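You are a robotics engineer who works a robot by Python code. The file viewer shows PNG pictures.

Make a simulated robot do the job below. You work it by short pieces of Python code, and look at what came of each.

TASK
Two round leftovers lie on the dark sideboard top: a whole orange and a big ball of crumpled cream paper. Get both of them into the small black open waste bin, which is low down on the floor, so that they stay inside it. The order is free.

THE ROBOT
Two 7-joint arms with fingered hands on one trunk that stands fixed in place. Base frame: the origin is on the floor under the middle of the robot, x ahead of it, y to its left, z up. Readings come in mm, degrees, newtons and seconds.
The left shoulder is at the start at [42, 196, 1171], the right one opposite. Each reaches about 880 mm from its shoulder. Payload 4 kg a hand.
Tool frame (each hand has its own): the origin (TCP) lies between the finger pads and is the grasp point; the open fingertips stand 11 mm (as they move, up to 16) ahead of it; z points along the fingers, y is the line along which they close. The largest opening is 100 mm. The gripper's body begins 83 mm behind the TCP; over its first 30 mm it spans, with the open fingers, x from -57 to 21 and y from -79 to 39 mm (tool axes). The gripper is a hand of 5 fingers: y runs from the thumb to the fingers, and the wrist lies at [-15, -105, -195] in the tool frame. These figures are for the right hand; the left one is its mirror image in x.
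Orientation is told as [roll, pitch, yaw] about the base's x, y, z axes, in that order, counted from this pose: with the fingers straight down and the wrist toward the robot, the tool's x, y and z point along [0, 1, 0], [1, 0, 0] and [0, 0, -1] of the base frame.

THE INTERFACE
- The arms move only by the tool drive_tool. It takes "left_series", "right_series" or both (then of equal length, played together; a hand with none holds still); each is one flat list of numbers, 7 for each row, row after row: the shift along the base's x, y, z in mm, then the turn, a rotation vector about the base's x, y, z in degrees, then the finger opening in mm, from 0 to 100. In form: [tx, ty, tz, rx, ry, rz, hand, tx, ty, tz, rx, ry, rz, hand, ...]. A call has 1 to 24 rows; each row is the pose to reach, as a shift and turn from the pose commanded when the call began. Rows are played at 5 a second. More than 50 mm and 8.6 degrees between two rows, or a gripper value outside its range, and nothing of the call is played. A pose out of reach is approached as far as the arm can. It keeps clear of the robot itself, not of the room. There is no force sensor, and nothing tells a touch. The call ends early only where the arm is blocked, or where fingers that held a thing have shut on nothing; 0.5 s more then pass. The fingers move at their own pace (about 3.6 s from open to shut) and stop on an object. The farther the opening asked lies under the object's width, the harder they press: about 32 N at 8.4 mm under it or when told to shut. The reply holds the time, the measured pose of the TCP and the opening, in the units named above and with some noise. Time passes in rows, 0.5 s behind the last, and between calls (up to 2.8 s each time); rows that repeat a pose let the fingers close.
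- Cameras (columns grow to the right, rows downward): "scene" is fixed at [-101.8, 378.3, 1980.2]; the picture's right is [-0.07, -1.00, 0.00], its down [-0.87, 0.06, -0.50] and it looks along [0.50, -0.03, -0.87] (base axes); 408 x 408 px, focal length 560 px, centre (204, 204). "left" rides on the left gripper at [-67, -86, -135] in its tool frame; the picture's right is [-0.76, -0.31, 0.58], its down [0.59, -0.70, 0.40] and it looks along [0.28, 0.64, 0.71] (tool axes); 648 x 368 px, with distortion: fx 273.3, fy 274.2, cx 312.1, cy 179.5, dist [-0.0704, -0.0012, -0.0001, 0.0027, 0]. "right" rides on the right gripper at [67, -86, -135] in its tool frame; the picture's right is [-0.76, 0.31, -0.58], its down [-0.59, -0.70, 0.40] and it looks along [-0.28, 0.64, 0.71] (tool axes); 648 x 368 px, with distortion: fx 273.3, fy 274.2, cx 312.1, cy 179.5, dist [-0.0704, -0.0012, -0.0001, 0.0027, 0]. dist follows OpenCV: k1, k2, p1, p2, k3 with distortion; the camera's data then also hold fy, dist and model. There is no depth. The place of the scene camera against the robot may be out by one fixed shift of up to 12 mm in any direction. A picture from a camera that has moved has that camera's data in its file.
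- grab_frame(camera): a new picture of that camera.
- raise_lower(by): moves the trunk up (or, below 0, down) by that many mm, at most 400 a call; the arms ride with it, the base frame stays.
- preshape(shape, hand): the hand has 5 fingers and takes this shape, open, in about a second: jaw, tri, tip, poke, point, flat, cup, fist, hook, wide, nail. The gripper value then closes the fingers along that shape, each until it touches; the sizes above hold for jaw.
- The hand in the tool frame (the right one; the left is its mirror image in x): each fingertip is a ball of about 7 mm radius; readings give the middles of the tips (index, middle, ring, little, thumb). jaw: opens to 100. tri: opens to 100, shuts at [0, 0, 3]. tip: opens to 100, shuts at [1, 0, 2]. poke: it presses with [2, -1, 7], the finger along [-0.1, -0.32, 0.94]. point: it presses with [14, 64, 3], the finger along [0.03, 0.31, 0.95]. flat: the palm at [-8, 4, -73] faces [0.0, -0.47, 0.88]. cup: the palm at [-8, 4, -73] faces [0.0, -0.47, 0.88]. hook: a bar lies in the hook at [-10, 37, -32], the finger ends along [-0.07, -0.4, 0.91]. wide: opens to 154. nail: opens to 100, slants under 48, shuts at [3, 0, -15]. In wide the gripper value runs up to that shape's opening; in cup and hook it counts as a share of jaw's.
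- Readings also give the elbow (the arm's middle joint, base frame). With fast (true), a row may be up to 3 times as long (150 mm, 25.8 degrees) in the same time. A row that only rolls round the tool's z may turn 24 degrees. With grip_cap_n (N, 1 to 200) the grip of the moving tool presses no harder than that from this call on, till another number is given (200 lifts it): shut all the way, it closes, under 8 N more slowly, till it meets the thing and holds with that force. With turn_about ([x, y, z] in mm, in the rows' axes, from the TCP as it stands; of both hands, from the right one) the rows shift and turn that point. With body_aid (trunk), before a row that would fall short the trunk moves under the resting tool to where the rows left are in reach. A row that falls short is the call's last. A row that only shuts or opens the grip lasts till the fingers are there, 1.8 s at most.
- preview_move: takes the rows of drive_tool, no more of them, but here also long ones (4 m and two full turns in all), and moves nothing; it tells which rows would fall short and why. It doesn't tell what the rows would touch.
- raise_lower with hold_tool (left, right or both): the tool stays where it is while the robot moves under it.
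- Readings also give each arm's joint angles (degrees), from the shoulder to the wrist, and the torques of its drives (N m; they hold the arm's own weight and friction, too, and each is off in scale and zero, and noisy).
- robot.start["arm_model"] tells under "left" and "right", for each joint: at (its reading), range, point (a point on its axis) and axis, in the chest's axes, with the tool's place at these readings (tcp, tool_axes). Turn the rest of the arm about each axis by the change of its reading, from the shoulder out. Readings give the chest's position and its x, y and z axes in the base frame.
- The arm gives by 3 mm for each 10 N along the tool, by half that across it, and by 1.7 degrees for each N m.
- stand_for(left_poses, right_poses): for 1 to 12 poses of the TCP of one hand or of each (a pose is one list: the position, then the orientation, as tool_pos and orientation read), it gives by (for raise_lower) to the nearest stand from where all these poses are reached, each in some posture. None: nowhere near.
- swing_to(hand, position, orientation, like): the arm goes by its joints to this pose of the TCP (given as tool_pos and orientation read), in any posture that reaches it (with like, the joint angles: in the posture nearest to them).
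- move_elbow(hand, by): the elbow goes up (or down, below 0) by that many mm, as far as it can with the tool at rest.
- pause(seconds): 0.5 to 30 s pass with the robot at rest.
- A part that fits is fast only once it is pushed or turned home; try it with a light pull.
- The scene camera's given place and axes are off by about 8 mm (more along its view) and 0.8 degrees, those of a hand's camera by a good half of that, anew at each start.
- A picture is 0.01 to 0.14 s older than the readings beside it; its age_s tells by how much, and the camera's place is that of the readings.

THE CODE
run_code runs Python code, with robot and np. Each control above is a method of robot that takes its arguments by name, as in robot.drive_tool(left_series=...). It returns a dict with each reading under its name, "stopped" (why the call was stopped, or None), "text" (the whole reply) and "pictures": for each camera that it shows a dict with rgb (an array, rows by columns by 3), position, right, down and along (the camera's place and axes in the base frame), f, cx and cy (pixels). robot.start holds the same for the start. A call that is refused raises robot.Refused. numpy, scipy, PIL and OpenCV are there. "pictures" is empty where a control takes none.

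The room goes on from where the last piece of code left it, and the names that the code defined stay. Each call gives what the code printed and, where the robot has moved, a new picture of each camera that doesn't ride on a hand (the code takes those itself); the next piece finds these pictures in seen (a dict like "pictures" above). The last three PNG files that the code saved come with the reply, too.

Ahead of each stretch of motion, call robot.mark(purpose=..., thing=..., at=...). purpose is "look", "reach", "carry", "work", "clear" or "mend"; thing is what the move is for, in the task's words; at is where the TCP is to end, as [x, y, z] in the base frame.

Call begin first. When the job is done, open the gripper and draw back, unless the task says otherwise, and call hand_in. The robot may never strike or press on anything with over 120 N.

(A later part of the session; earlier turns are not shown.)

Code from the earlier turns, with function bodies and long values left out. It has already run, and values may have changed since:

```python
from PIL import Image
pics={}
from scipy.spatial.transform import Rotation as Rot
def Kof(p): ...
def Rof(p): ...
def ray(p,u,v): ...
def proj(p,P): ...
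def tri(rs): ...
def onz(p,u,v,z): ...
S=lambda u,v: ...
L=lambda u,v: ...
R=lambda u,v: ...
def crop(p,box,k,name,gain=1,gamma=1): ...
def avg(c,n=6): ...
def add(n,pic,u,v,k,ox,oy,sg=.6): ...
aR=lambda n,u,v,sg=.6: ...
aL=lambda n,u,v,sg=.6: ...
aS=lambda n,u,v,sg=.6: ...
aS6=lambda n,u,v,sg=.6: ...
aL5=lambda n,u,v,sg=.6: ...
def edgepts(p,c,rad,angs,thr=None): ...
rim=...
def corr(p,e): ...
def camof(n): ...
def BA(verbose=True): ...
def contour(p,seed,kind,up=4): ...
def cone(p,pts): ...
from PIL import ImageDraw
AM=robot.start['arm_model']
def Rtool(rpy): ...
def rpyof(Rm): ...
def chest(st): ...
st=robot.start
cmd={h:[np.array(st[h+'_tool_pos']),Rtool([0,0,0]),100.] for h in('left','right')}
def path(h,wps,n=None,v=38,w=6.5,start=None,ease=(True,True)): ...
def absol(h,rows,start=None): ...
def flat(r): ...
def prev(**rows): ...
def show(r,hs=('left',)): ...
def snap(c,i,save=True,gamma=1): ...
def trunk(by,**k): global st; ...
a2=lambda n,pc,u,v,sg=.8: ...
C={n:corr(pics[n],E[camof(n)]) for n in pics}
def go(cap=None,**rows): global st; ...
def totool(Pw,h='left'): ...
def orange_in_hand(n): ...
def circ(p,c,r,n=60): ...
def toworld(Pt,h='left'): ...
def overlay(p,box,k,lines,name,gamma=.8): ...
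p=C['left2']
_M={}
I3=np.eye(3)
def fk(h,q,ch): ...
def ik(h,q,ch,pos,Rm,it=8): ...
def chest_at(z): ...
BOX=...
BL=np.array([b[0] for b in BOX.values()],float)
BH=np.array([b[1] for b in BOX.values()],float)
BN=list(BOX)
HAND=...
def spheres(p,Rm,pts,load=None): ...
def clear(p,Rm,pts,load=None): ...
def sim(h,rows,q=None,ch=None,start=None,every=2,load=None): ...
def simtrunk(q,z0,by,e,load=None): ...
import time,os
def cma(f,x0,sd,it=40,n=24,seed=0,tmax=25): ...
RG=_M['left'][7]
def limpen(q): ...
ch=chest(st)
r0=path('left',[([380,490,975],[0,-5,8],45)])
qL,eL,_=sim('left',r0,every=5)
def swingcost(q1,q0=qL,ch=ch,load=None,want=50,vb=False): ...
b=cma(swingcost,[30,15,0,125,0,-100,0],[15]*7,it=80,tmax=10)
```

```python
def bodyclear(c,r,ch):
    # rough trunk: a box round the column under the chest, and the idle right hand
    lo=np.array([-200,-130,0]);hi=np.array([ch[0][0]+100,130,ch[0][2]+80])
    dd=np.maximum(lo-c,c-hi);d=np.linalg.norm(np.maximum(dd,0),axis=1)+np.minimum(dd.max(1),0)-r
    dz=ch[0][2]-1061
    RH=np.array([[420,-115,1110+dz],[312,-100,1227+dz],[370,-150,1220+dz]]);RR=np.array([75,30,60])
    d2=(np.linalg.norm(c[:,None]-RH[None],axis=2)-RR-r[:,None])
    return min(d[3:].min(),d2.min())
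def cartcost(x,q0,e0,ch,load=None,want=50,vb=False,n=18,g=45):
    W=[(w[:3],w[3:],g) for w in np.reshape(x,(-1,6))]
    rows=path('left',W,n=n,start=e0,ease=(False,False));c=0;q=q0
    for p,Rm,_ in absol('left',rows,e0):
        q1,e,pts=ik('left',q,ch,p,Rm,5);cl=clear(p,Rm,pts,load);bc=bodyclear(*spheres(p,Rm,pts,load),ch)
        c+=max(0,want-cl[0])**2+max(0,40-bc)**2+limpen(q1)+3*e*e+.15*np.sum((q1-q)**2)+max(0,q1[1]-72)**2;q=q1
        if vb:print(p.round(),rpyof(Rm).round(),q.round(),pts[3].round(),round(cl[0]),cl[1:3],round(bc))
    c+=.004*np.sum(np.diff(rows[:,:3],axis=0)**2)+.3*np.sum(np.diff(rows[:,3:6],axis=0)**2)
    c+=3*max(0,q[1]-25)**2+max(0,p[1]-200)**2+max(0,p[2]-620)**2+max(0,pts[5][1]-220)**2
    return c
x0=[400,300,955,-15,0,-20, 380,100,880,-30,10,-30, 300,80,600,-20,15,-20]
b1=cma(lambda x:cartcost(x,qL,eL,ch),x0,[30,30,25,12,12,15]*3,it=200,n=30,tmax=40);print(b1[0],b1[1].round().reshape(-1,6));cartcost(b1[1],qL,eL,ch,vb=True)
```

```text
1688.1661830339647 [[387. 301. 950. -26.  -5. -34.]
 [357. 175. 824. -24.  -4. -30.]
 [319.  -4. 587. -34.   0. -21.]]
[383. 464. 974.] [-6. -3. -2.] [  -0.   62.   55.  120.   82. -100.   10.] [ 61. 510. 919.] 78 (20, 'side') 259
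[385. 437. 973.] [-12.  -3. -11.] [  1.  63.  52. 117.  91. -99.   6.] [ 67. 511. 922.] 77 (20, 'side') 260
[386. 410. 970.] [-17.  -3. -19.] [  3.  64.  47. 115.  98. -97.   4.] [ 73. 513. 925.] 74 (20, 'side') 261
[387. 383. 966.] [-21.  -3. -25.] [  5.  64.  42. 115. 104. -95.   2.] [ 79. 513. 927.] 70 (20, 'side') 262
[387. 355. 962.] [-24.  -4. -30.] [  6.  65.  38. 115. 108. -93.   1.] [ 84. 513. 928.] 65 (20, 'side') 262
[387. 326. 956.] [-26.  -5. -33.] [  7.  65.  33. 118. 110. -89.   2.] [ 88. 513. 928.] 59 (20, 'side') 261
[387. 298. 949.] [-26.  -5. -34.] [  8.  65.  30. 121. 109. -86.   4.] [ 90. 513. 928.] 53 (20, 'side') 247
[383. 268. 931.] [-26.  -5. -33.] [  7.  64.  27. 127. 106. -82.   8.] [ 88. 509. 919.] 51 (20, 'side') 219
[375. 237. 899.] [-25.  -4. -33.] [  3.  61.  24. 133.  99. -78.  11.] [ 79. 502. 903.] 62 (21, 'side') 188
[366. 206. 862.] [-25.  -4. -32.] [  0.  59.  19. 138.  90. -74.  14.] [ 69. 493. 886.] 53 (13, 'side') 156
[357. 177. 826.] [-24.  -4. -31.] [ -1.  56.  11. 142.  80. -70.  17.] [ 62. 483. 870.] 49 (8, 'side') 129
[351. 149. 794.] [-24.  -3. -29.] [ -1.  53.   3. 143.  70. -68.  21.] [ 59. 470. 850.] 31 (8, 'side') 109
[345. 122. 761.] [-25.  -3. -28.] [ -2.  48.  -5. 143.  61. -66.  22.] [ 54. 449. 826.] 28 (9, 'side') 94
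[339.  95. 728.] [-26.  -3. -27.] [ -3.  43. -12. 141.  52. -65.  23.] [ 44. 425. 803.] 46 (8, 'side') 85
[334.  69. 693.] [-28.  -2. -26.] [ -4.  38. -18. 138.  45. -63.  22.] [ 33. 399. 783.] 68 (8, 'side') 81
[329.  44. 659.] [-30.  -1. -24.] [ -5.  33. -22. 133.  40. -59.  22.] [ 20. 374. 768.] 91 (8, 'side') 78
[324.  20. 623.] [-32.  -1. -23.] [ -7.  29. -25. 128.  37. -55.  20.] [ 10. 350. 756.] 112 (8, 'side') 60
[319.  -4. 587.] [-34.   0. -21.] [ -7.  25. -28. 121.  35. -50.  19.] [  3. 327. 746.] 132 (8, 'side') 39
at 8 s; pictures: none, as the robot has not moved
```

```python
qT,eT=simtrunk(np.array(st['left_joint angles']),1061,110,cmd['left']);chT=chest_at(1171)
x0=[400,320,970,-10,-10,-15, 400,180,850,-10,-10,-20, 380,100,600,-10,0,-15]
b2=cma(lambda x:cartcost(x,qT,eT,chT,want=60),x0,[30,30,25,12,12,15]*3,it=200,n=30,tmax=40);print(b2[0],b2[1].round().reshape(-1,6));cartcost(b2[1],qT,eT,chT,vb=True)
```

```text
trunk [ 364.  513. 1012.] [ -9.  55.  51. 120.  63. -97.   9.] elb [ 21. 491. 995.] 119 (20, 'side')
226.00545856494023 [[420. 302. 950. -14.  -6.  -7.]
 [394. 200. 844. -18.  -2. -12.]
 [302. 110. 621. -19.  10. -13.]]
[ 380.  476. 1010.] [-3. -2.  7.] [ -7.  55.  47. 123.  66. -95.  12.] [ 28. 489. 990.] 115 (20, 'side') 242
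[ 393.  440. 1003.] [-6. -3.  3.] [ -5.  54.  42. 125.  67. -92.  14.] [ 34. 485. 985.] 107 (20, 'side') 239
[404. 406. 994.] [-8. -4.  0.] [ -4.  53.  38. 127.  67. -89.  16.] [ 39. 481. 978.] 97 (20, 'side') 236
[412. 374. 983.] [-10.  -5.  -2.] [ -3.  52.  33. 129.  67. -86.  18.] [ 44. 476. 970.] 85 (20, 'side') 232
[417. 343. 970.] [-12.  -6.  -4.] [ -2.  51.  28. 130.  66. -84.  19.] [ 47. 470. 962.] 72 (20, 'side') 227
[419. 314. 956.] [-13.  -6.  -6.] [ -1.  49.  24. 132.  64. -82.  20.] [ 50. 462. 953.] 61 (20, 'side') 221
[419. 287. 940.] [-15.  -6.  -8.] [ -1.  47.  19. 133.  62. -80.  21.] [ 51. 454. 943.] 60 (20, 'side') 212
[415. 260. 918.] [-16.  -5.  -9.] [ -2.  45.  15. 134.  59. -78.  21.] [ 48. 444. 931.] 62 (17, 'side') 198
[408. 235. 891.] [-17.  -4. -11.] [ -3.  43.  10. 135.  55. -77.  21.] [ 42. 432. 920.] 60 (17, 'side') 185
[400. 213. 863.] [-18.  -3. -12.] [ -4.  40.   6. 134.  52. -75.  21.] [ 35. 419. 908.] 62 (15, 'side') 172
[392. 195. 835.] [-18.  -2. -12.] [ -6.  38.   2. 134.  47. -73.  21.] [ 26. 407. 899.] 63 (13, 'side') 161
[383. 179. 807.] [-18.  -0. -13.] [ -7.  36.  -2. 133.  43. -72.  20.] [ 17. 394. 890.] 66 (8, 'side') 151
[372. 163. 778.] [-18.   1. -13.] [ -9.  33.  -5. 131.  39. -70.  20.] [  7. 381. 882.] 60 (9, 'side') 141
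[360. 149. 749.] [-19.   3. -13.] [-10.  31.  -8. 129.  36. -68.  19.] [ -4. 369. 876.] 60 (9, 'side') 130
[347. 136. 718.] [-19.   5. -13.] [-12.  29. -11. 126.  33. -65.  18.] [-14. 357. 871.] 64 (10, 'side') 114
[333. 125. 687.] [-19.   6. -13.] [-14.  27. -14. 123.  30. -63.  17.] [-24. 346. 867.] 74 (10, 'side') 99
[318. 116. 654.] [-19.   8. -13.] [-15.  25. -16. 119.  28. -60.  16.] [-32. 335. 864.] 85 (10, 'side') 86
[302. 110. 621.] [-19.  10. -13.] [-16.  24. -17. 114.  27. -57.  15.] [-40. 326. 862.] 95 (10, 'side') 74
at 8 s; pictures: none, as the robot has not moved
```

```python
robot.mark(purpose='carry',thing='orange',at=[565,128,295])
go(left=np.array([[0,0,0,0,0,0,47],[0,0,4,0,0,0,47],[0,0,10,0,0,0,47.]]))
if st['left_fingertips'][4][1]<-33.5:
    trunk(110)
snap('left',4);orange_in_hand('left4')
```

```text
t 9.2 stopped None chest [47.1, -1.1, 1061.1] [0.9876, 0.0002, -0.1571] [-259.0, 488.0]
left {'tool_pos': [363.6, 513.4, 913.3], 'orientation': [-0.2, -0.2, 10.0], 'finger_gap': 50.0, 'shape': 'jaw', 'fingertips': [[-6.4, 35.3, 4.5], [10.9, 32.6, 3.9], [27.8, 27.9, 0.0], [43.3, 26.4, -11.8], [-0.2, -34.8, 2.8]], 'joint angles': [-7.6, 54.8, 57.7, 122.8, 66.4, -100.0, 9.0], 'joint torques': [3.74, 17.66, 8.16, 1.49, -0.18, 1.14, 0.08], 'elbow': [32.2, 491.4, 883.9]}
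t 11.1 stopped None chest [22.8, 0.9, 1172.5] [0.9972, 0.0001, -0.0753] [-369.0, 378.0]
left {'tool_pos': [364.7, 514.1, 1022.3], 'orientation': [-0.3, -0.4, 10.0], 'finger_gap': 50.3, 'shape': 'jaw', 'fingertips': [[-6.4, 35.3, 4.5], [10.9, 32.6, 3.9], [27.3, 29.2, 0.1], [43.3, 26.4, -11.8], [-0.2, -34.8, 2.8]], 'joint angles': [-2.9, 53.7, 49.8, 120.1, 61.8, -101.7, 7.7], 'joint torques': [6.03, 19.03, 8.5, 2.13, -0.08, 1.12, 0.22], 'elbow': [37.5, 486.4, 981.9]}
right {'tool_pos': [420.5, -113.9, 1200.0], 'orientation': [0.3, 0.2, 30.0], 'finger_gap': 100.0, 'shape': 'jaw', 'fingertips': [[5.7, 55.4, 0.0], [-11.1, 57.4, 4.1], [-28.0, 56.8, 0.1], [-43.8, 53.0, -20.6], [-0.3, -57.7, 3.1]], 'joint angles': [94.3, 44.7, -44.3, 122.5, -92.4, 103.1, -136.1], 'joint torques': [19.31, -0.59, 4.53, -2.22, -0.47, -0.85, 0.1], 'elbow': [300.8, -421.1, 1193.7]}
[ 375.   528.1 1017.1] [12.1 12.5  5.2] 0.11594305306041852
at 11 s; pictures: scene, left4.png
```

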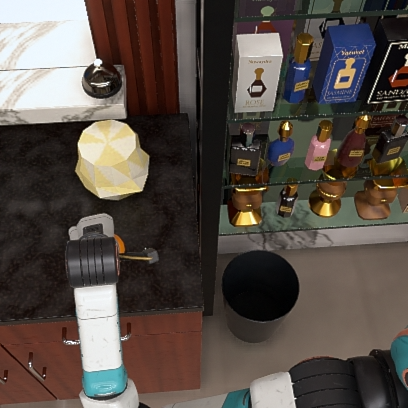

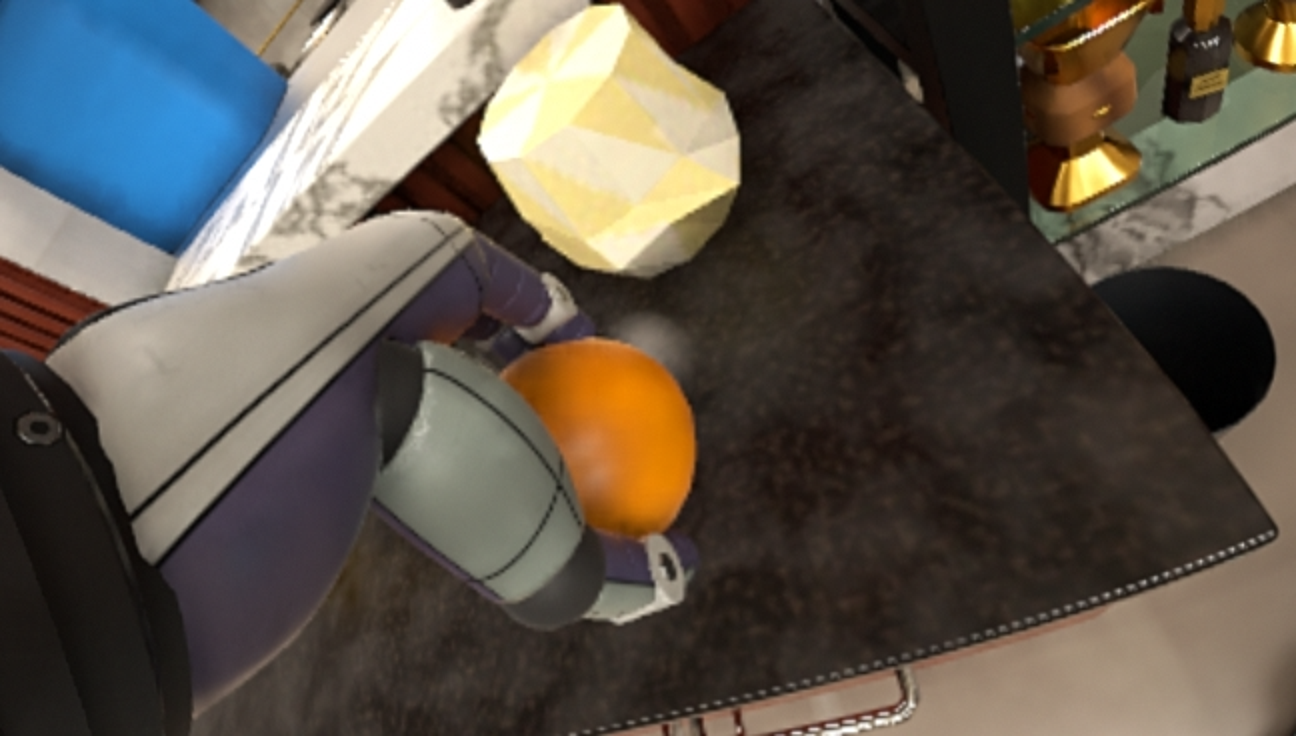

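```python
W=[([415,305,965],[-14,-6,-7],47),([398,190,850],[-18,-4,-10],47),([405,120,710],[-14,-3,-6],47),([470,112,590],[-6,-3,0],47)]
rl=path('left',W,v=40);print(len(rl));q,e,_=sim('left',rl)
q,e=simtrunk(q,1172,-210,e)
r2=path('left',[([535,120,355],[-4,-3,0],47),([565,126,295],[-3,-3,0],47)],start=e);sim('left',r2,q,chest_at(962),e,every=1);prev(left=rl)
```

```text
19
0 [ 370.  499. 1022.] [-2. -1.  8.] q [  -2.   53.   48.  121.   63. -101.    9.] e 0 elb [ 42. 486. 984.] clr 128 (20, 'side')
2 [ 394.  429. 1012.] [-7. -3.  1.] q [  1.  51.  40. 126.  67. -97.  13.] e 0 elb [ 55. 476. 970.] clr 115 (20, 'side')
4 [411. 355. 987.] [-12.  -5.  -4.] q [  3.  47.  31. 130.  66. -92.  16.] e 0 elb [ 64. 458. 948.] clr 89 (20, 'side')
6 [414. 289. 956.] [-15.  -6.  -8.] q [  3.  42.  22. 134.  61. -88.  20.] e 0 elb [ 65. 437. 925.] clr 71 (20, 'side')
8 [404. 230. 902.] [-17.  -5.  -9.] q [ -1.  36.  12. 137.  52. -83.  20.] e 0 elb [ 47. 405. 896.] clr 69 (17, 'side')
10 [398. 182. 838.] [-18.  -4. -10.] q [ -5.  30.   2. 135.  41. -76.  19.] e 0 elb [ 24. 368. 873.] clr 75 (13, 'side')
12 [401. 138. 767.] [-16.  -3.  -8.] q [ -7.  22.  -8. 129.  26. -69.  18.] e 0 elb [  8. 323. 852.] clr 78 (9, 'side')
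14 [408. 118. 695.] [-13.  -3.  -5.] q [ -8.  16. -13. 118.  14. -60.  18.] e 0 elb [ -2. 286. 841.] clr 101 (9, 'side')
16 [444. 113. 625.] [-9. -3. -2.] q [ -4.  10. -15. 102.   4. -51.  18.] e 0 elb [ 25. 248. 831.] clr 70 (19, 'rack')
18 [470. 112. 590.] [-6. -3. -0.] q [  1.   6. -15.  91.  -2. -46.  20.] e 1 elb [ 51. 226. 828.] clr 55 (17, 'rack')
trunk [470. 112. 380.] [  2.   6. -14.  99.  -3. -46.  20.] elb [ 50. 227. 617.] 120 (17, 'post')
0 [483. 113. 378.] [-6. -3. -0.] q [  4.   6. -14.  97.  -3. -47.  19.] e 0 elb [ 64. 225. 615.] clr 113 (17, 'post')
1 [509. 116. 371.] [-5. -3. -0.] q [  9.   6. -14.  91.  -3. -46.  19.] e 1 elb [ 90. 223. 614.] clr 102 (17, 'post')
2 [535. 120. 355.] [-4. -3. -0.] q [ 14.   5. -14.  83.  -3. -43.  19.] e 0 elb [118. 218. 616.] clr 93 (15, 'post')
3 [553. 123. 330.] [-3. -3.  0.] q [ 18.   4. -14.  74.  -4. -38.  19.] e 0 elb [143. 213. 618.] clr 86 (15, 'post')
4 [562. 125. 306.] [-3. -3.  0.] q [ 21.   3. -14.  65.  -4. -32.  19.] e 0 elb [161. 208. 622.] clr 84 (15, 'post')
5 [565. 126. 295.] [-3. -3.  0.] q [ 22.   3. -14.  61.  -5. -30.  19.] e 0 elb [169. 206. 623.] clr 83 (15, 'post')
every row is in reach
left fingertips at the last pose, as now bent (base frame): [[505.0, 104.0, 589.0], [502.0, 121.0, 587.0], [499.0, 139.0, 589.0], [496.0, 155.0, 599.0], [435.0, 111.0, 586.0]]
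at 11 s; pictures: scene
```

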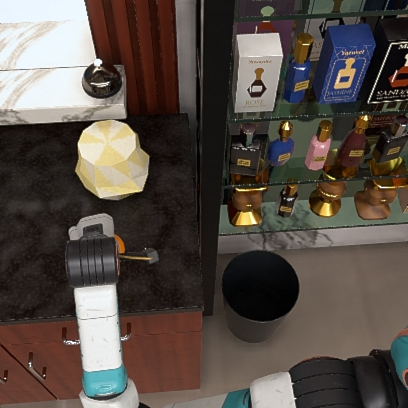

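```python
def swivel(h,q,ch,dz):
    q=np.array(q,float);p,Rm,pts,ax=fk(h,q,ch);z0=pts[3][2]
    for _ in range(400):
        _,_,pts,ax=fk(h,q,ch)
        if (pts[3][2]-z0-dz)*np.sign(dz)>0:break
        J=np.vstack([np.cross(ax,p-pts).T/300,ax.T]);nv=np.linalg.svd(J)[2][-1]
        if (fk(h,q+nv,ch)[2][3][2]-pts[3][2])*dz<0:nv=-nv
        q=ik(h,q+nv,ch,p,Rm)[0]
    return q
for dz in (30,60,90):
    q0=swivel('left',st['left_joint angles'],chest(st),dz);q,e,o=sim('left',rl,q0,every=0)
    print(dz,q0.round(),q.round(),[round(x[3][0]) for x in o],o[-1][2][3].round())
```

```text
30 [-15.  59.  54. 120.  67. -94.  12.] [  4.  15. -25.  91.  -2. -47.  33.] [128, 124, 115, 103, 89, 75, 71, 72, 69, 72, 75, 66, 65, 75, 87, 91, 70, 57, 55] [ 68. 271. 836.]
60 [-26.  62.  59. 120.  70. -87.  14.] [  8.  22. -36.  91.  -2. -47.  46.] [128, 124, 115, 103, 89, 75, 71, 72, 69, 72, 75, 67, 56, 61, 71, 77, 70, 57, 55] [ 90. 309. 849.]
90 [-39.  65.  67. 120.  74. -81.  16.] [-65. 146.  23. 113.  -7. -66. 160.] [128, 124, 115, 103, 89, 75, 71, 72, 69, 72, 75, 85, 97, 109, 105, 91, 70, 57, 55] [ 324.  379. 1248.]
at 11 s; pictures: none, as the robot has not moved
```

```python
go(left=rl)
snap('left',5,gamma=.7);snap('right',5,gamma=.7);
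```

```text
t 12.5 stopped stopped in row 5 (left hand): the held thing left the tool; the commanded pose is now the measured one chest [22.6, 0.4, 1172.6] [0.9972, 0.0002, -0.0751] [-369.0, 378.0]
left {'tool_pos': [409.5, 362.8, 992.8], 'orientation': [-10.6, -4.9, -3.7], 'finger_gap': 46.7, 'shape': 'jaw', 'fingertips': [[-5.3, 30.4, 2.7], [11.0, 30.0, 4.5], [27.1, 30.6, 0.1], [43.1, 31.6, -11.9], [0.4, -31.0, 2.1]], 'joint angles': [0.0, 51.8, 32.0, 129.6, 68.1, -88.6, 18.1], 'joint torques': [6.06, 14.67, 8.33, 2.22, -0.13, 1.16, 0.06], 'elbow': [51.5, 475.5, 968.5]}
t: 12.5
left_tool_pos: [409.5, 362.8, 992.8]
left_orientation: [-10.6, -4.9, -3.7]
left_finger_gap: 46.7
left_shape: jaw
left_fingertips: [[-5.3, 30.4, 2.7], [11.0, 30.0, 4.5], [27.1, 30.6, 0.1], [43.1, 31.6, -11.9], [0.4, -31.0, 2.1]]
left_joint angles: [0.0, 51.8, 32.0, 129.6, 68.1, -88.6, 18.1]
left_joint torques: [6.06, 14.67, 8.33, 2.22, -0.13, 1.16, 0.06]
left_elbow: [51.5, 475.5, 968.5]
right_tool_pos: [421.3, -113.3, 1200.8]
right_orientation: [0.3, 0.1, 30.0]
right_finger_gap: 100.0
right_shape: jaw
right_fingertips: [[5.7, 55.4, 0.0], [-11.1, 57.4, 4.1], [-28.0, 56.8, 0.1], [-43.8, 53.0, -20.6], [-0.3, -57.7, 3.1]]
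right_joint angles: [94.4, 44.6, -44.2, 122.5, -92.4, 103.1, -136.0]
right_joint torques: [19.28, 0.27, 4.47, -2.41, -0.54, -1.1, 0.08]
right_elbow: [302.1, -422.1, 1193.6]
left joints allow a turn about the tool's z of: [200.0, -80.0]
trunk travel left (down, up): [-369.0, 378.0]
chest position: [22.6, 0.4, 1172.6]
chest axes: [[0.9972, 0.0002, -0.0751], [-0.0002, 1.0, 0.0001], [0.0751, -0.0001, 0.9972]]
stopped in row 5 (left hand): the held thing left the tool; the commanded pose is now the measured one
at 13 s; pictures: scene, left5.png, right5.png
```

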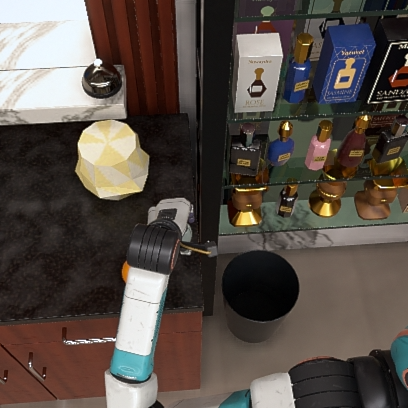

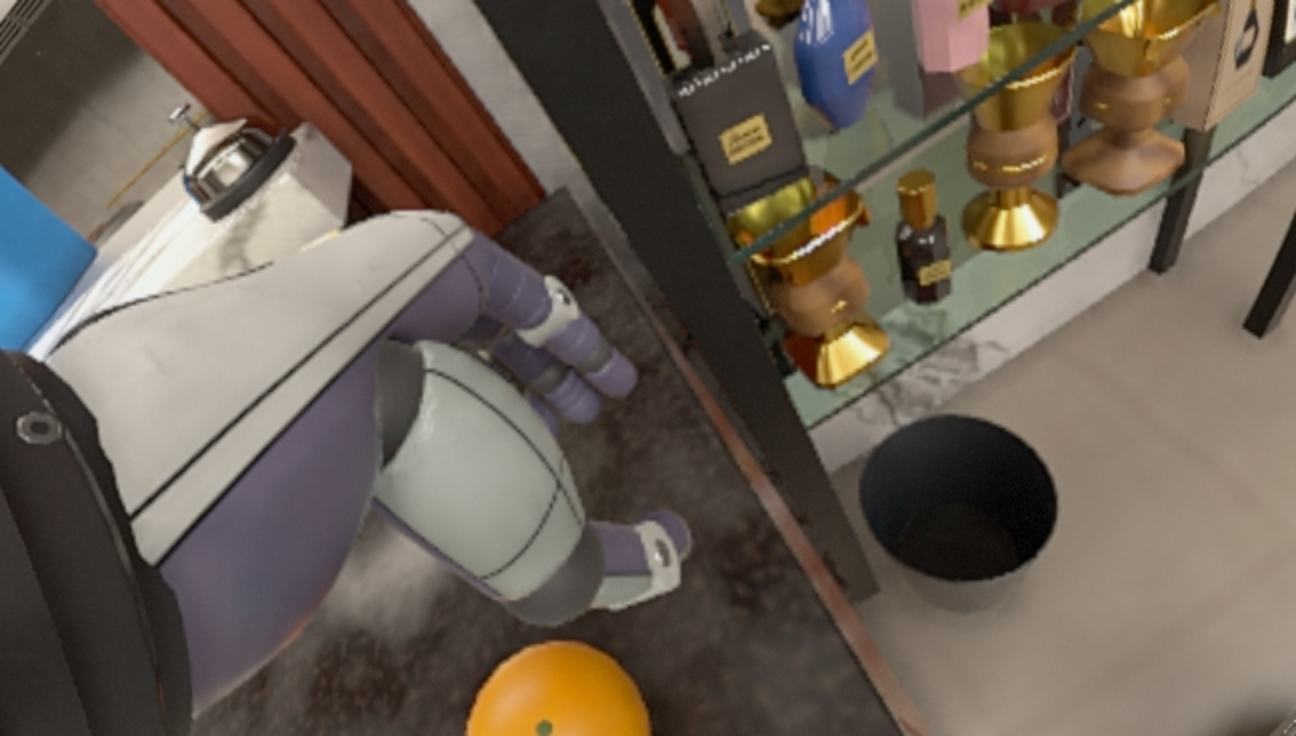

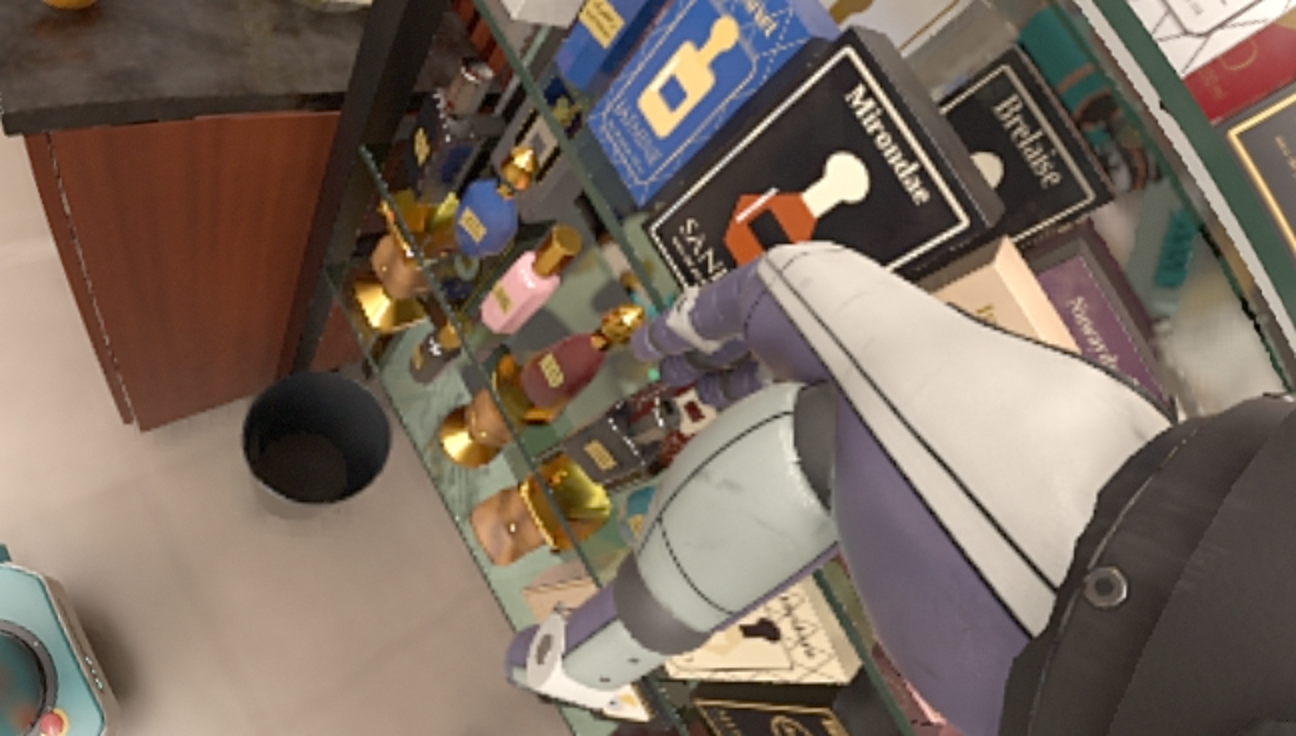

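```python
def sync(h='left',g=None): cmd[h]=[np.array(st[h+'_tool_pos']),Rtool(st[h+'_orientation']),cmd[h][2] if g is None else g]
sync()
snap('left',6,False);snap('right',6,False);snap('scene',6,False)
ims=[Image.fromarray(pics[n]['rgb']).crop((220,130,380,330)).resize((640,800),Image.BICUBIC) for n in('left3','left4')]
im=Image.new('RGB',(1280,800));im.paste(ims[0],(0,0));im.paste(ims[1],(640,0));im.save('a.png')
ims=[Image.fromarray(pics[n]['rgb']).crop((200,168,360,368)).resize((640,800),Image.BICUBIC) for n in('left5','left6')]
im=Image.new('RGB',(1280,800));im.paste(ims[0],(0,0));im.paste(ims[1],(640,0));im.save('b.png')
crop(pics['scene6'],(60,100,240,340),5,'c.png')
```

```text
at 14 s; pictures: a.png, b.png, c.png
```

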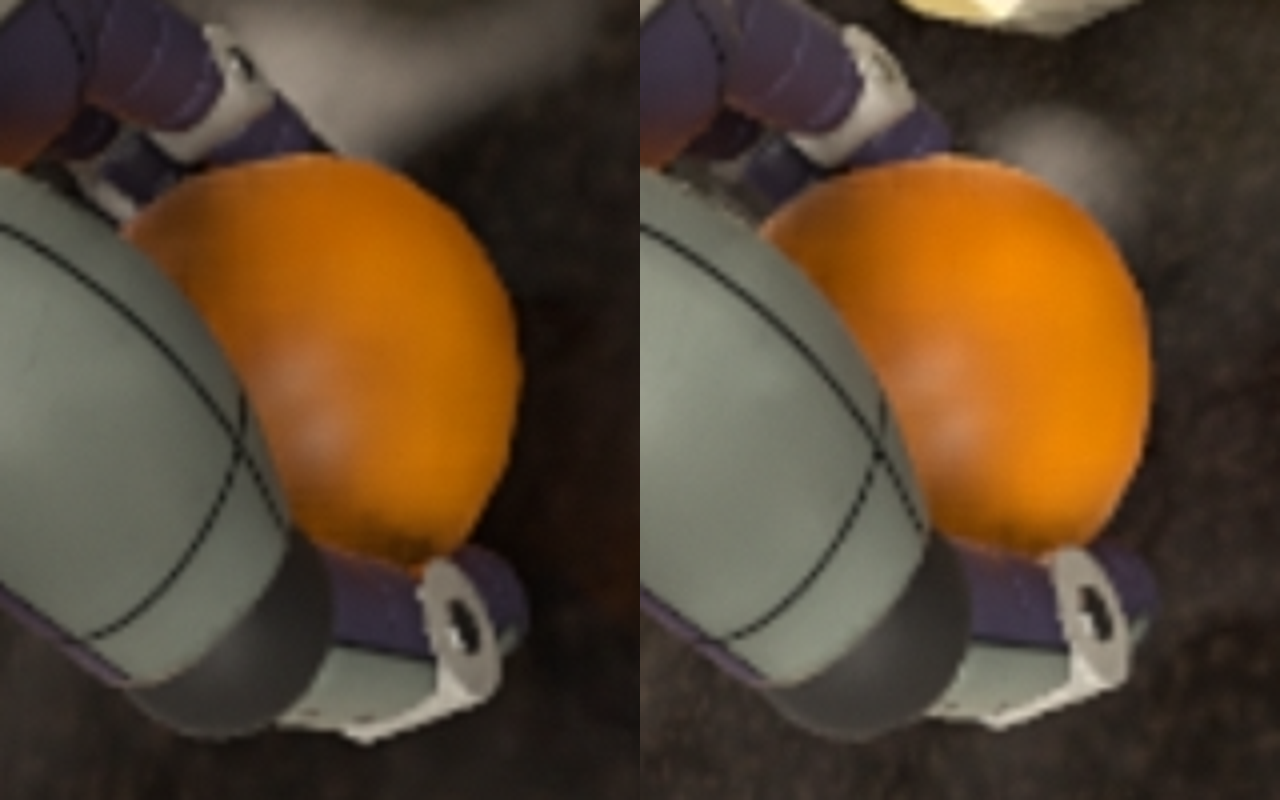

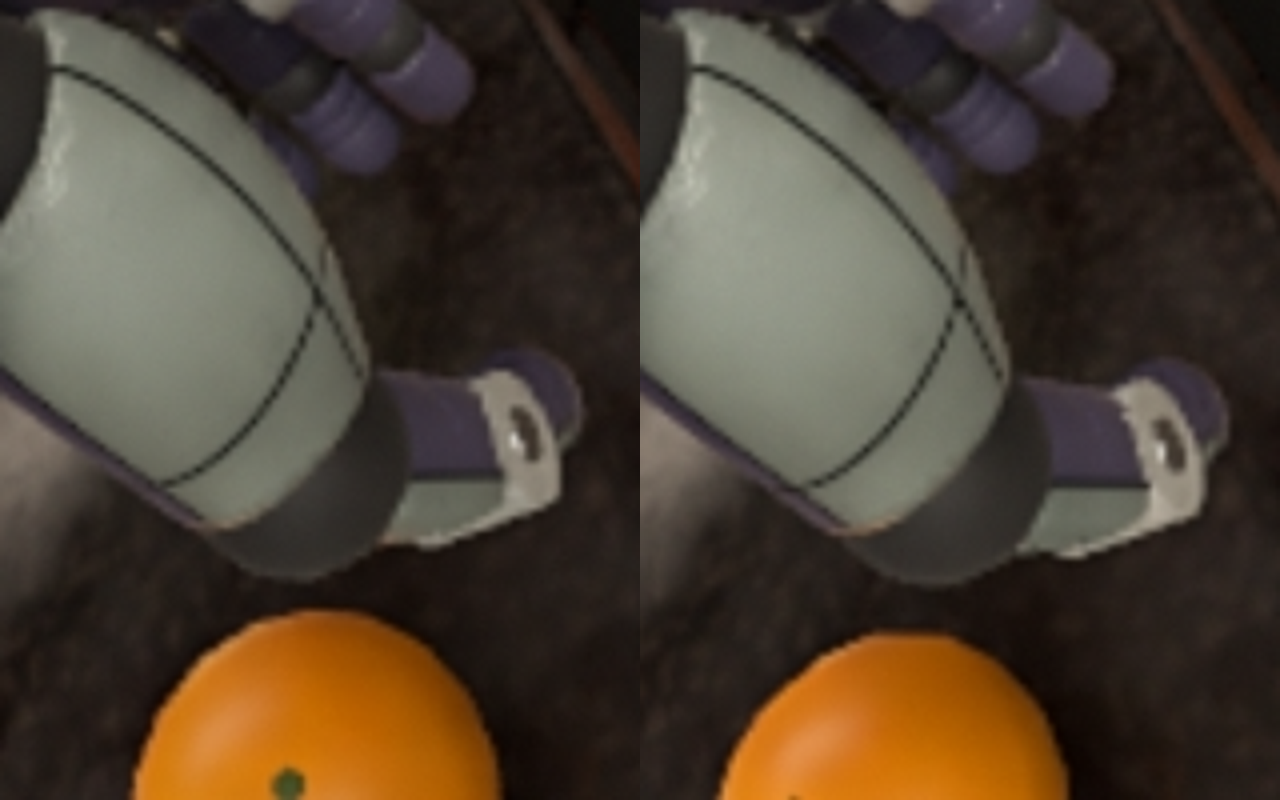

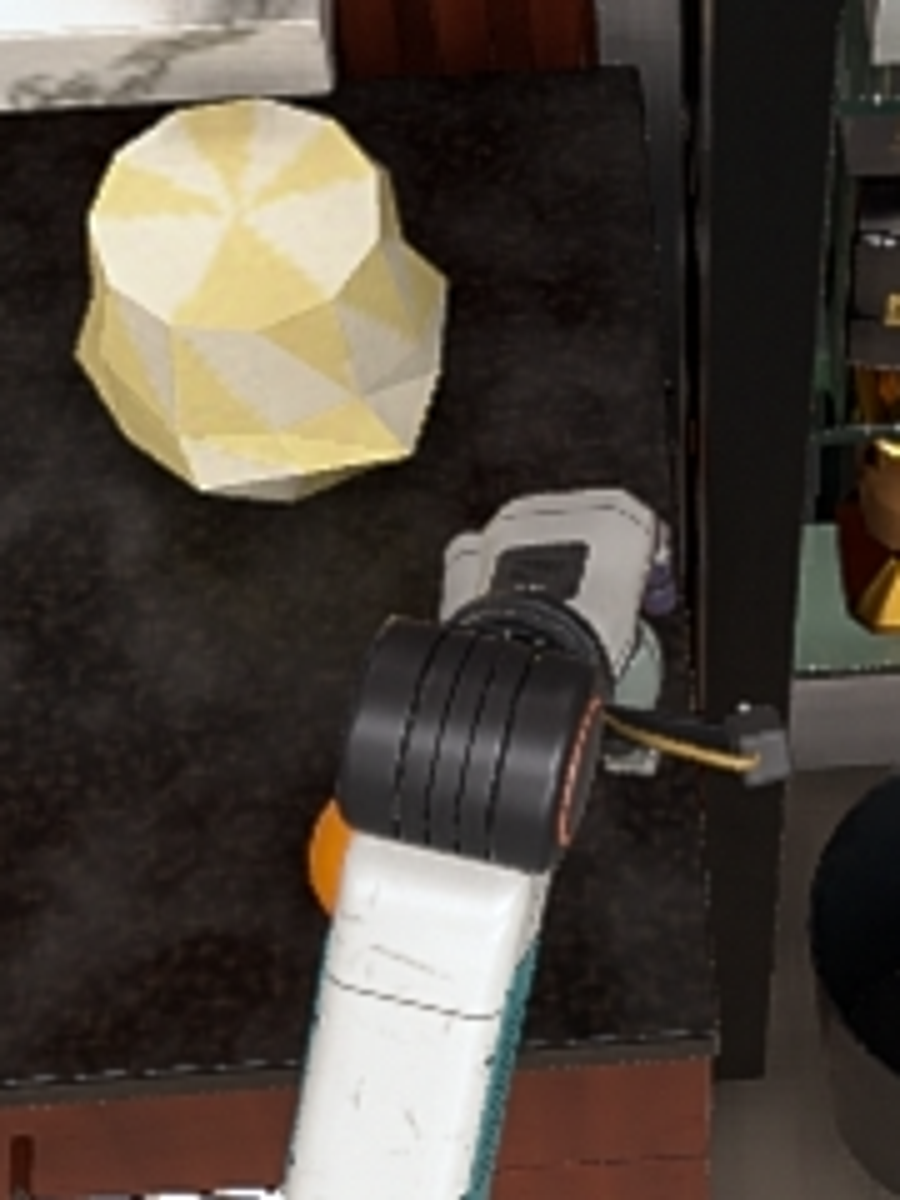

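```python
snap('left',7,False)
for n in('left5','left6','left7'):
    c=contour(C[n],(265,345),'o');c=c[c[:,1]<365]
    o,a,an=cone(C[n],c[::3]);t=(908.5-o[2])/a[2];print(n,(o+a*t).round(1),2*t*np.sin(an.mean()))
print(onz(C['scene6'],308/5+59.5+16.6,858/5+99.5,908.5))
```

```text
left5 [377.  454.  908.5] 58.57998307913719
left6 [373.7 470.1 908.5] 68.91060452805311
left7 [373.7 470.1 908.5] 68.94706326555954
[370.7 470.2 908.5]
at 14 s; pictures: none, as the robot has not moved
```

```python
robot.mark(purpose='mend',thing='orange',at=[373,467,893])
rl=path('left',[([378,455,985],[-2,-1,3],100),([373,467,962],[0,0,4],100)],n=7);rl[:,6]=100
go(left=rl)
p=snap('left',8)
c=contour(p,(345,245),'o');c=c[c[:,1]<280];o,a,an=cone(p,c[::3]);t=(908.5-o[2])/a[2];print((o+a*t).round(1),2*t*np.sin(an.mean()),totool(o+a*t))
```

```text
t 15.6 stopped None chest [22.5, 0.6, 1172.6] [0.9972, 0.0001, -0.075] [-369.0, 378.0]
left {'tool_pos': [373.0, 467.3, 962.2], 'orientation': [0.1, 0.3, 3.8], 'finger_gap': 99.8, 'shape': 'jaw', 'fingertips': [[-6.5, 54.5, 0.6], [11.3, 56.7, 3.9], [28.2, 56.7, 0.5], [42.8, 52.5, -21.3], [0.4, -57.6, 2.9]], 'joint angles': [-10.6, 50.3, 43.9, 125.0, 60.4, -92.3, 7.4], 'joint torques': [4.2, 15.95, 8.35, 2.46, -0.27, 1.03, 0.07], 'elbow': [9.5, 473.3, 970.4]}
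[370.6 468.6 908.5] 70.97212684967171 [ 1.38568418 -2.03577489 53.71389579]
at 16 s; pictures: scene, left8.png
```

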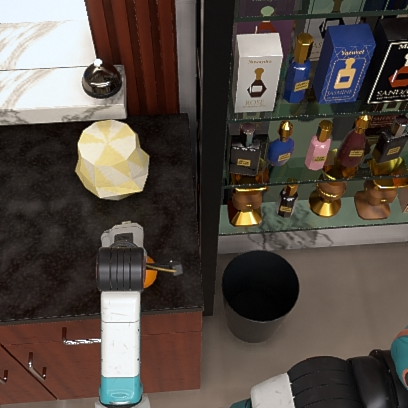

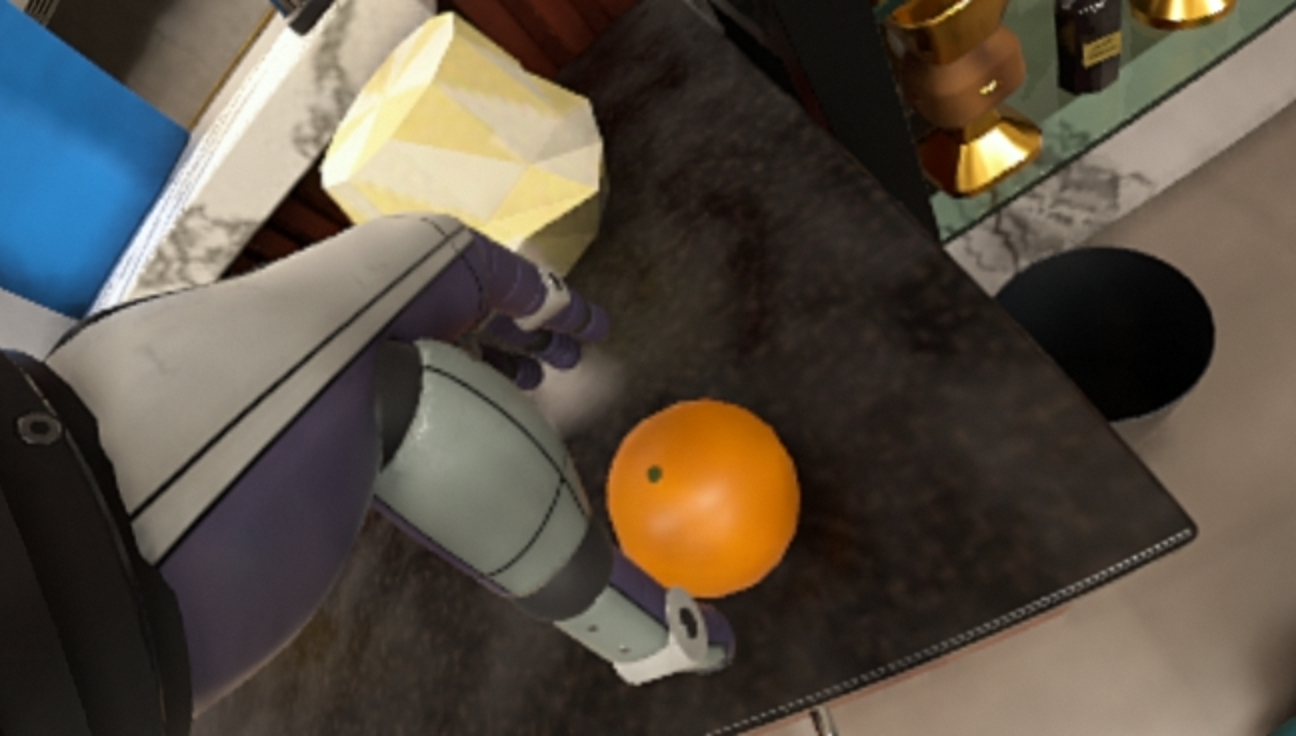

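```python
a2('near','left4',1279,533);a2('near','left8',1197,532);a2('far','left5',566,186);a2('sm','left5',935,272);a2('sm','left4',1208,83);a2('sm','left8',1102,49)
a2('blk','left5',746,139);a2('blu','left5',860,56);a2('post','left5',880,590,1.2);a2('sh2','left5',738,259,2)
rim['left5']=edgepts(pics['left5'],(478.7,248.3),(49,41.3),list(range(-180,30,15)))
E,P,BIN=BA()
C={n:corr(pics[n],E[camof(n)]) for n in pics}
cs=[cone(C[n],contour(C[n],sd,'o')[::5]) for n,sd in (('left0',(420,325)),('left1',(405,280)),('left2',(360,260)))]
Pc=tri([c[:2] for c in cs]);print(Pc)
p=C['left8'];c=contour(p,(345,245),'o');c=c[c[:,1]<280];o,a,an=cone(p,c[::3]);t=(Pc[0][2]-o[2])/a[2];print((o+a*t).round(1),2*t*np.sin(an.mean()),totool(o+a*t))
```

```text
cost 34.93520052291408
scene [-4.96  3.21  6.81  0.56  0.83  0.14]
left [ 0.48  5.35 -1.75 -0.15  0.05  0.21]
right [ 3.52 -2.99 -6.02  0.08 -0.57 -0.49]
bin [568.3 132.9 297.4 123.4] [2.3 2.2 5.5 0.8]
blk [610.6 227.6 931. ] [2.  1.8 2.9] []
blu [621.6 133.4 926.8] [1.8 1.7 2.7] []
far [804.4 343.6 878.3] [3.9 2.3 3.6] []
marb [ 691.4  482.5 1010.3] [5.9 2.4 4.9] []
near [296.2 343.4 878.5] [1.8 1.8 3.6] [('left2', [-2.0, 0.2]), ('left8', [-0.1, -1.6])]
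pink [612.6  53.  924. ] [1.9 1.7 3.6] []
pole [647.  530.1 994.9] [14.2  5.6 14.9] []
post [581.  278.3  -0. ] [4.1 2.7 2. ] [('right0', [1.3, 1.8])]
red [617.6 -31.3 931.8] [1.7 1.5 3.1] []
roseL [ 601.3  260.6 1117.4] [2.9 2.  3.7] []
roseR [ 601.4  185.5 1117.7] [2.9 1.8 3.8] []
sh1 [583.9 277.2 636.3] [2.6 2.4 5.5] []
sh2 [583.2 275.7 876. ] [2.5 2.3 3.7] [('left5', [-1.9, 0.7])]
sh3 [ 583.5  277.6 1117.2] [2.5 2.2 3.4] []
sm [623.3  95.2 681.5] [2.3 2.  3.5] [('right0', [-0.2, -1.6]), ('left2', [-1.8, 0.3]), ('left4', [1.5, -0.1])]
stem [361.8 519.9 943.5] [2.1 2.3 3.6] []
tall [ 616.1  133.6 1170. ] [5.1 1.9 5.3] []
(array([361.9, 521. , 909.4]), [0.4, 0.5, 0.5])
[370.2 470.5 909.4] 71.46366732922428 [ 3.25182817 -2.34764686 52.8187721 ]
at 16 s; pictures: none, as the robot has not moved
```

```python
rl=path('left',[([370.8,467.5,894],[0,0,4],94)],n=5);rl[:4,6]=100
cl=np.repeat(rl[-1:],2,0);cl[:,6]=0
go(cap=22,left=np.vstack([rl,cl]))
p=snap('left',9);orange_in_hand('left9')
overlay(p,(220,120,380,330),5,[(circ(p,[370.2,470.5,909.4],36),'cyan')]+[(circ(p,t,7),'lime') for t in toworld(st['left_fingertips'])],'a.png')
```

```text
t 20.2 stopped None chest [23.1, 0.4, 1171.8] [0.9972, 0.0002, -0.0745] [-369.0, 378.0]
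left {'tool_pos': [370.1, 470.4, 896.9], 'orientation': [0.0, 0.4, 3.8], 'finger_gap': 46.6, 'shape': 'jaw', 'fingertips': [[-5.8, 31.1, 4.0], [11.2, 23.4, 2.9], [26.9, 23.4, 1.1], [43.3, 24.3, -11.5], [0.3, -35.2, 3.5]], 'joint angles': [-14.8, 43.7, 40.5, 123.4, 54.4, -85.0, 2.5], 'joint torques': [4.07, 14.63, 6.36, 2.47, -0.14, 1.18, 0.22], 'elbow': [-13.5, 450.8, 940.3]}
[379.4 474.4 896.8] [3.3 9.5 0. ] 0.12634729415547144
at 20 s; pictures: scene, left9.png, a.png
```

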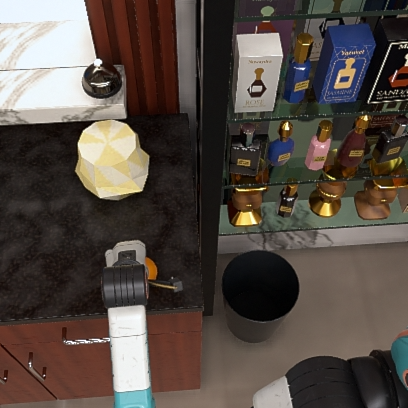

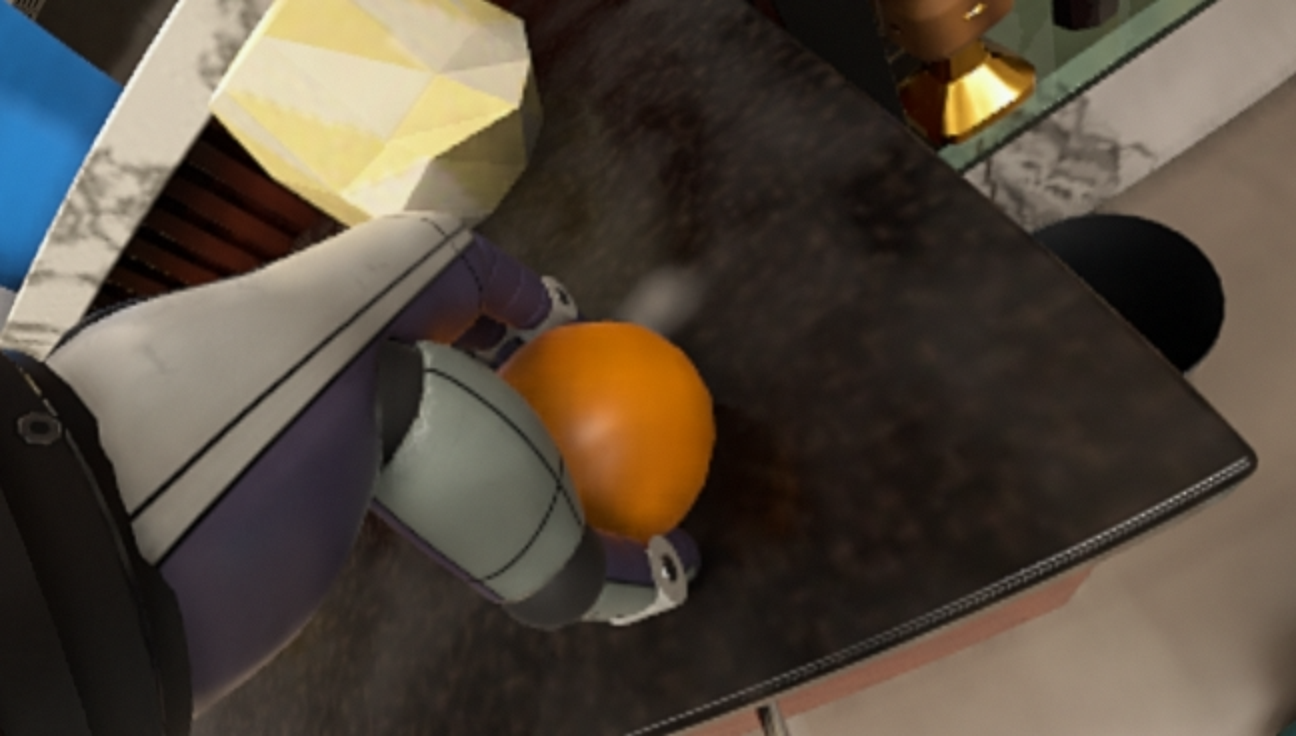

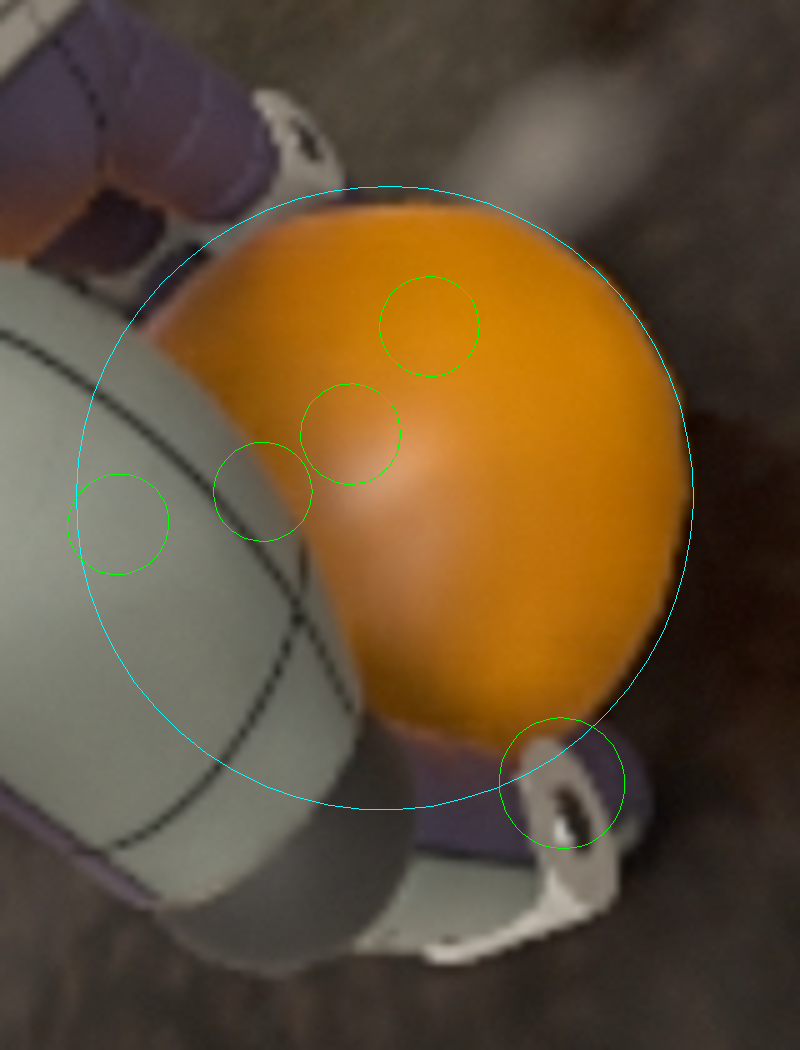

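```python
pr=corr(avg('right'),E['right']);ps=corr(avg('scene'),E['scene']);pl=corr(avg('left'),E['left'])
print(pl['position'],C['left9']['position'],fk('left',np.array(st['left_joint angles']),chest(st))[0])
ln=lambda p:[(circ(p,[370.2,470.5,909.4],36),'cyan')]+[(circ(p,t,7),'lime') for t in toworld(st['left_fingertips'])]
overlay(pr,(0,0,90,60),12,ln(pr),'a.png',.6)
overlay(ps,(100,230,190,310),12,ln(ps),'b.png')
overlay(pl,(220,120,380,330),5,ln(pl),'c.png')
```

```text
[ 285.12127512  397.95701844 1029.89250729] [ 285.12127512  397.95701844 1029.89250729] [370.77950134 469.16396466 897.17859822]
at 20 s; pictures: a.png, b.png, c.png
```

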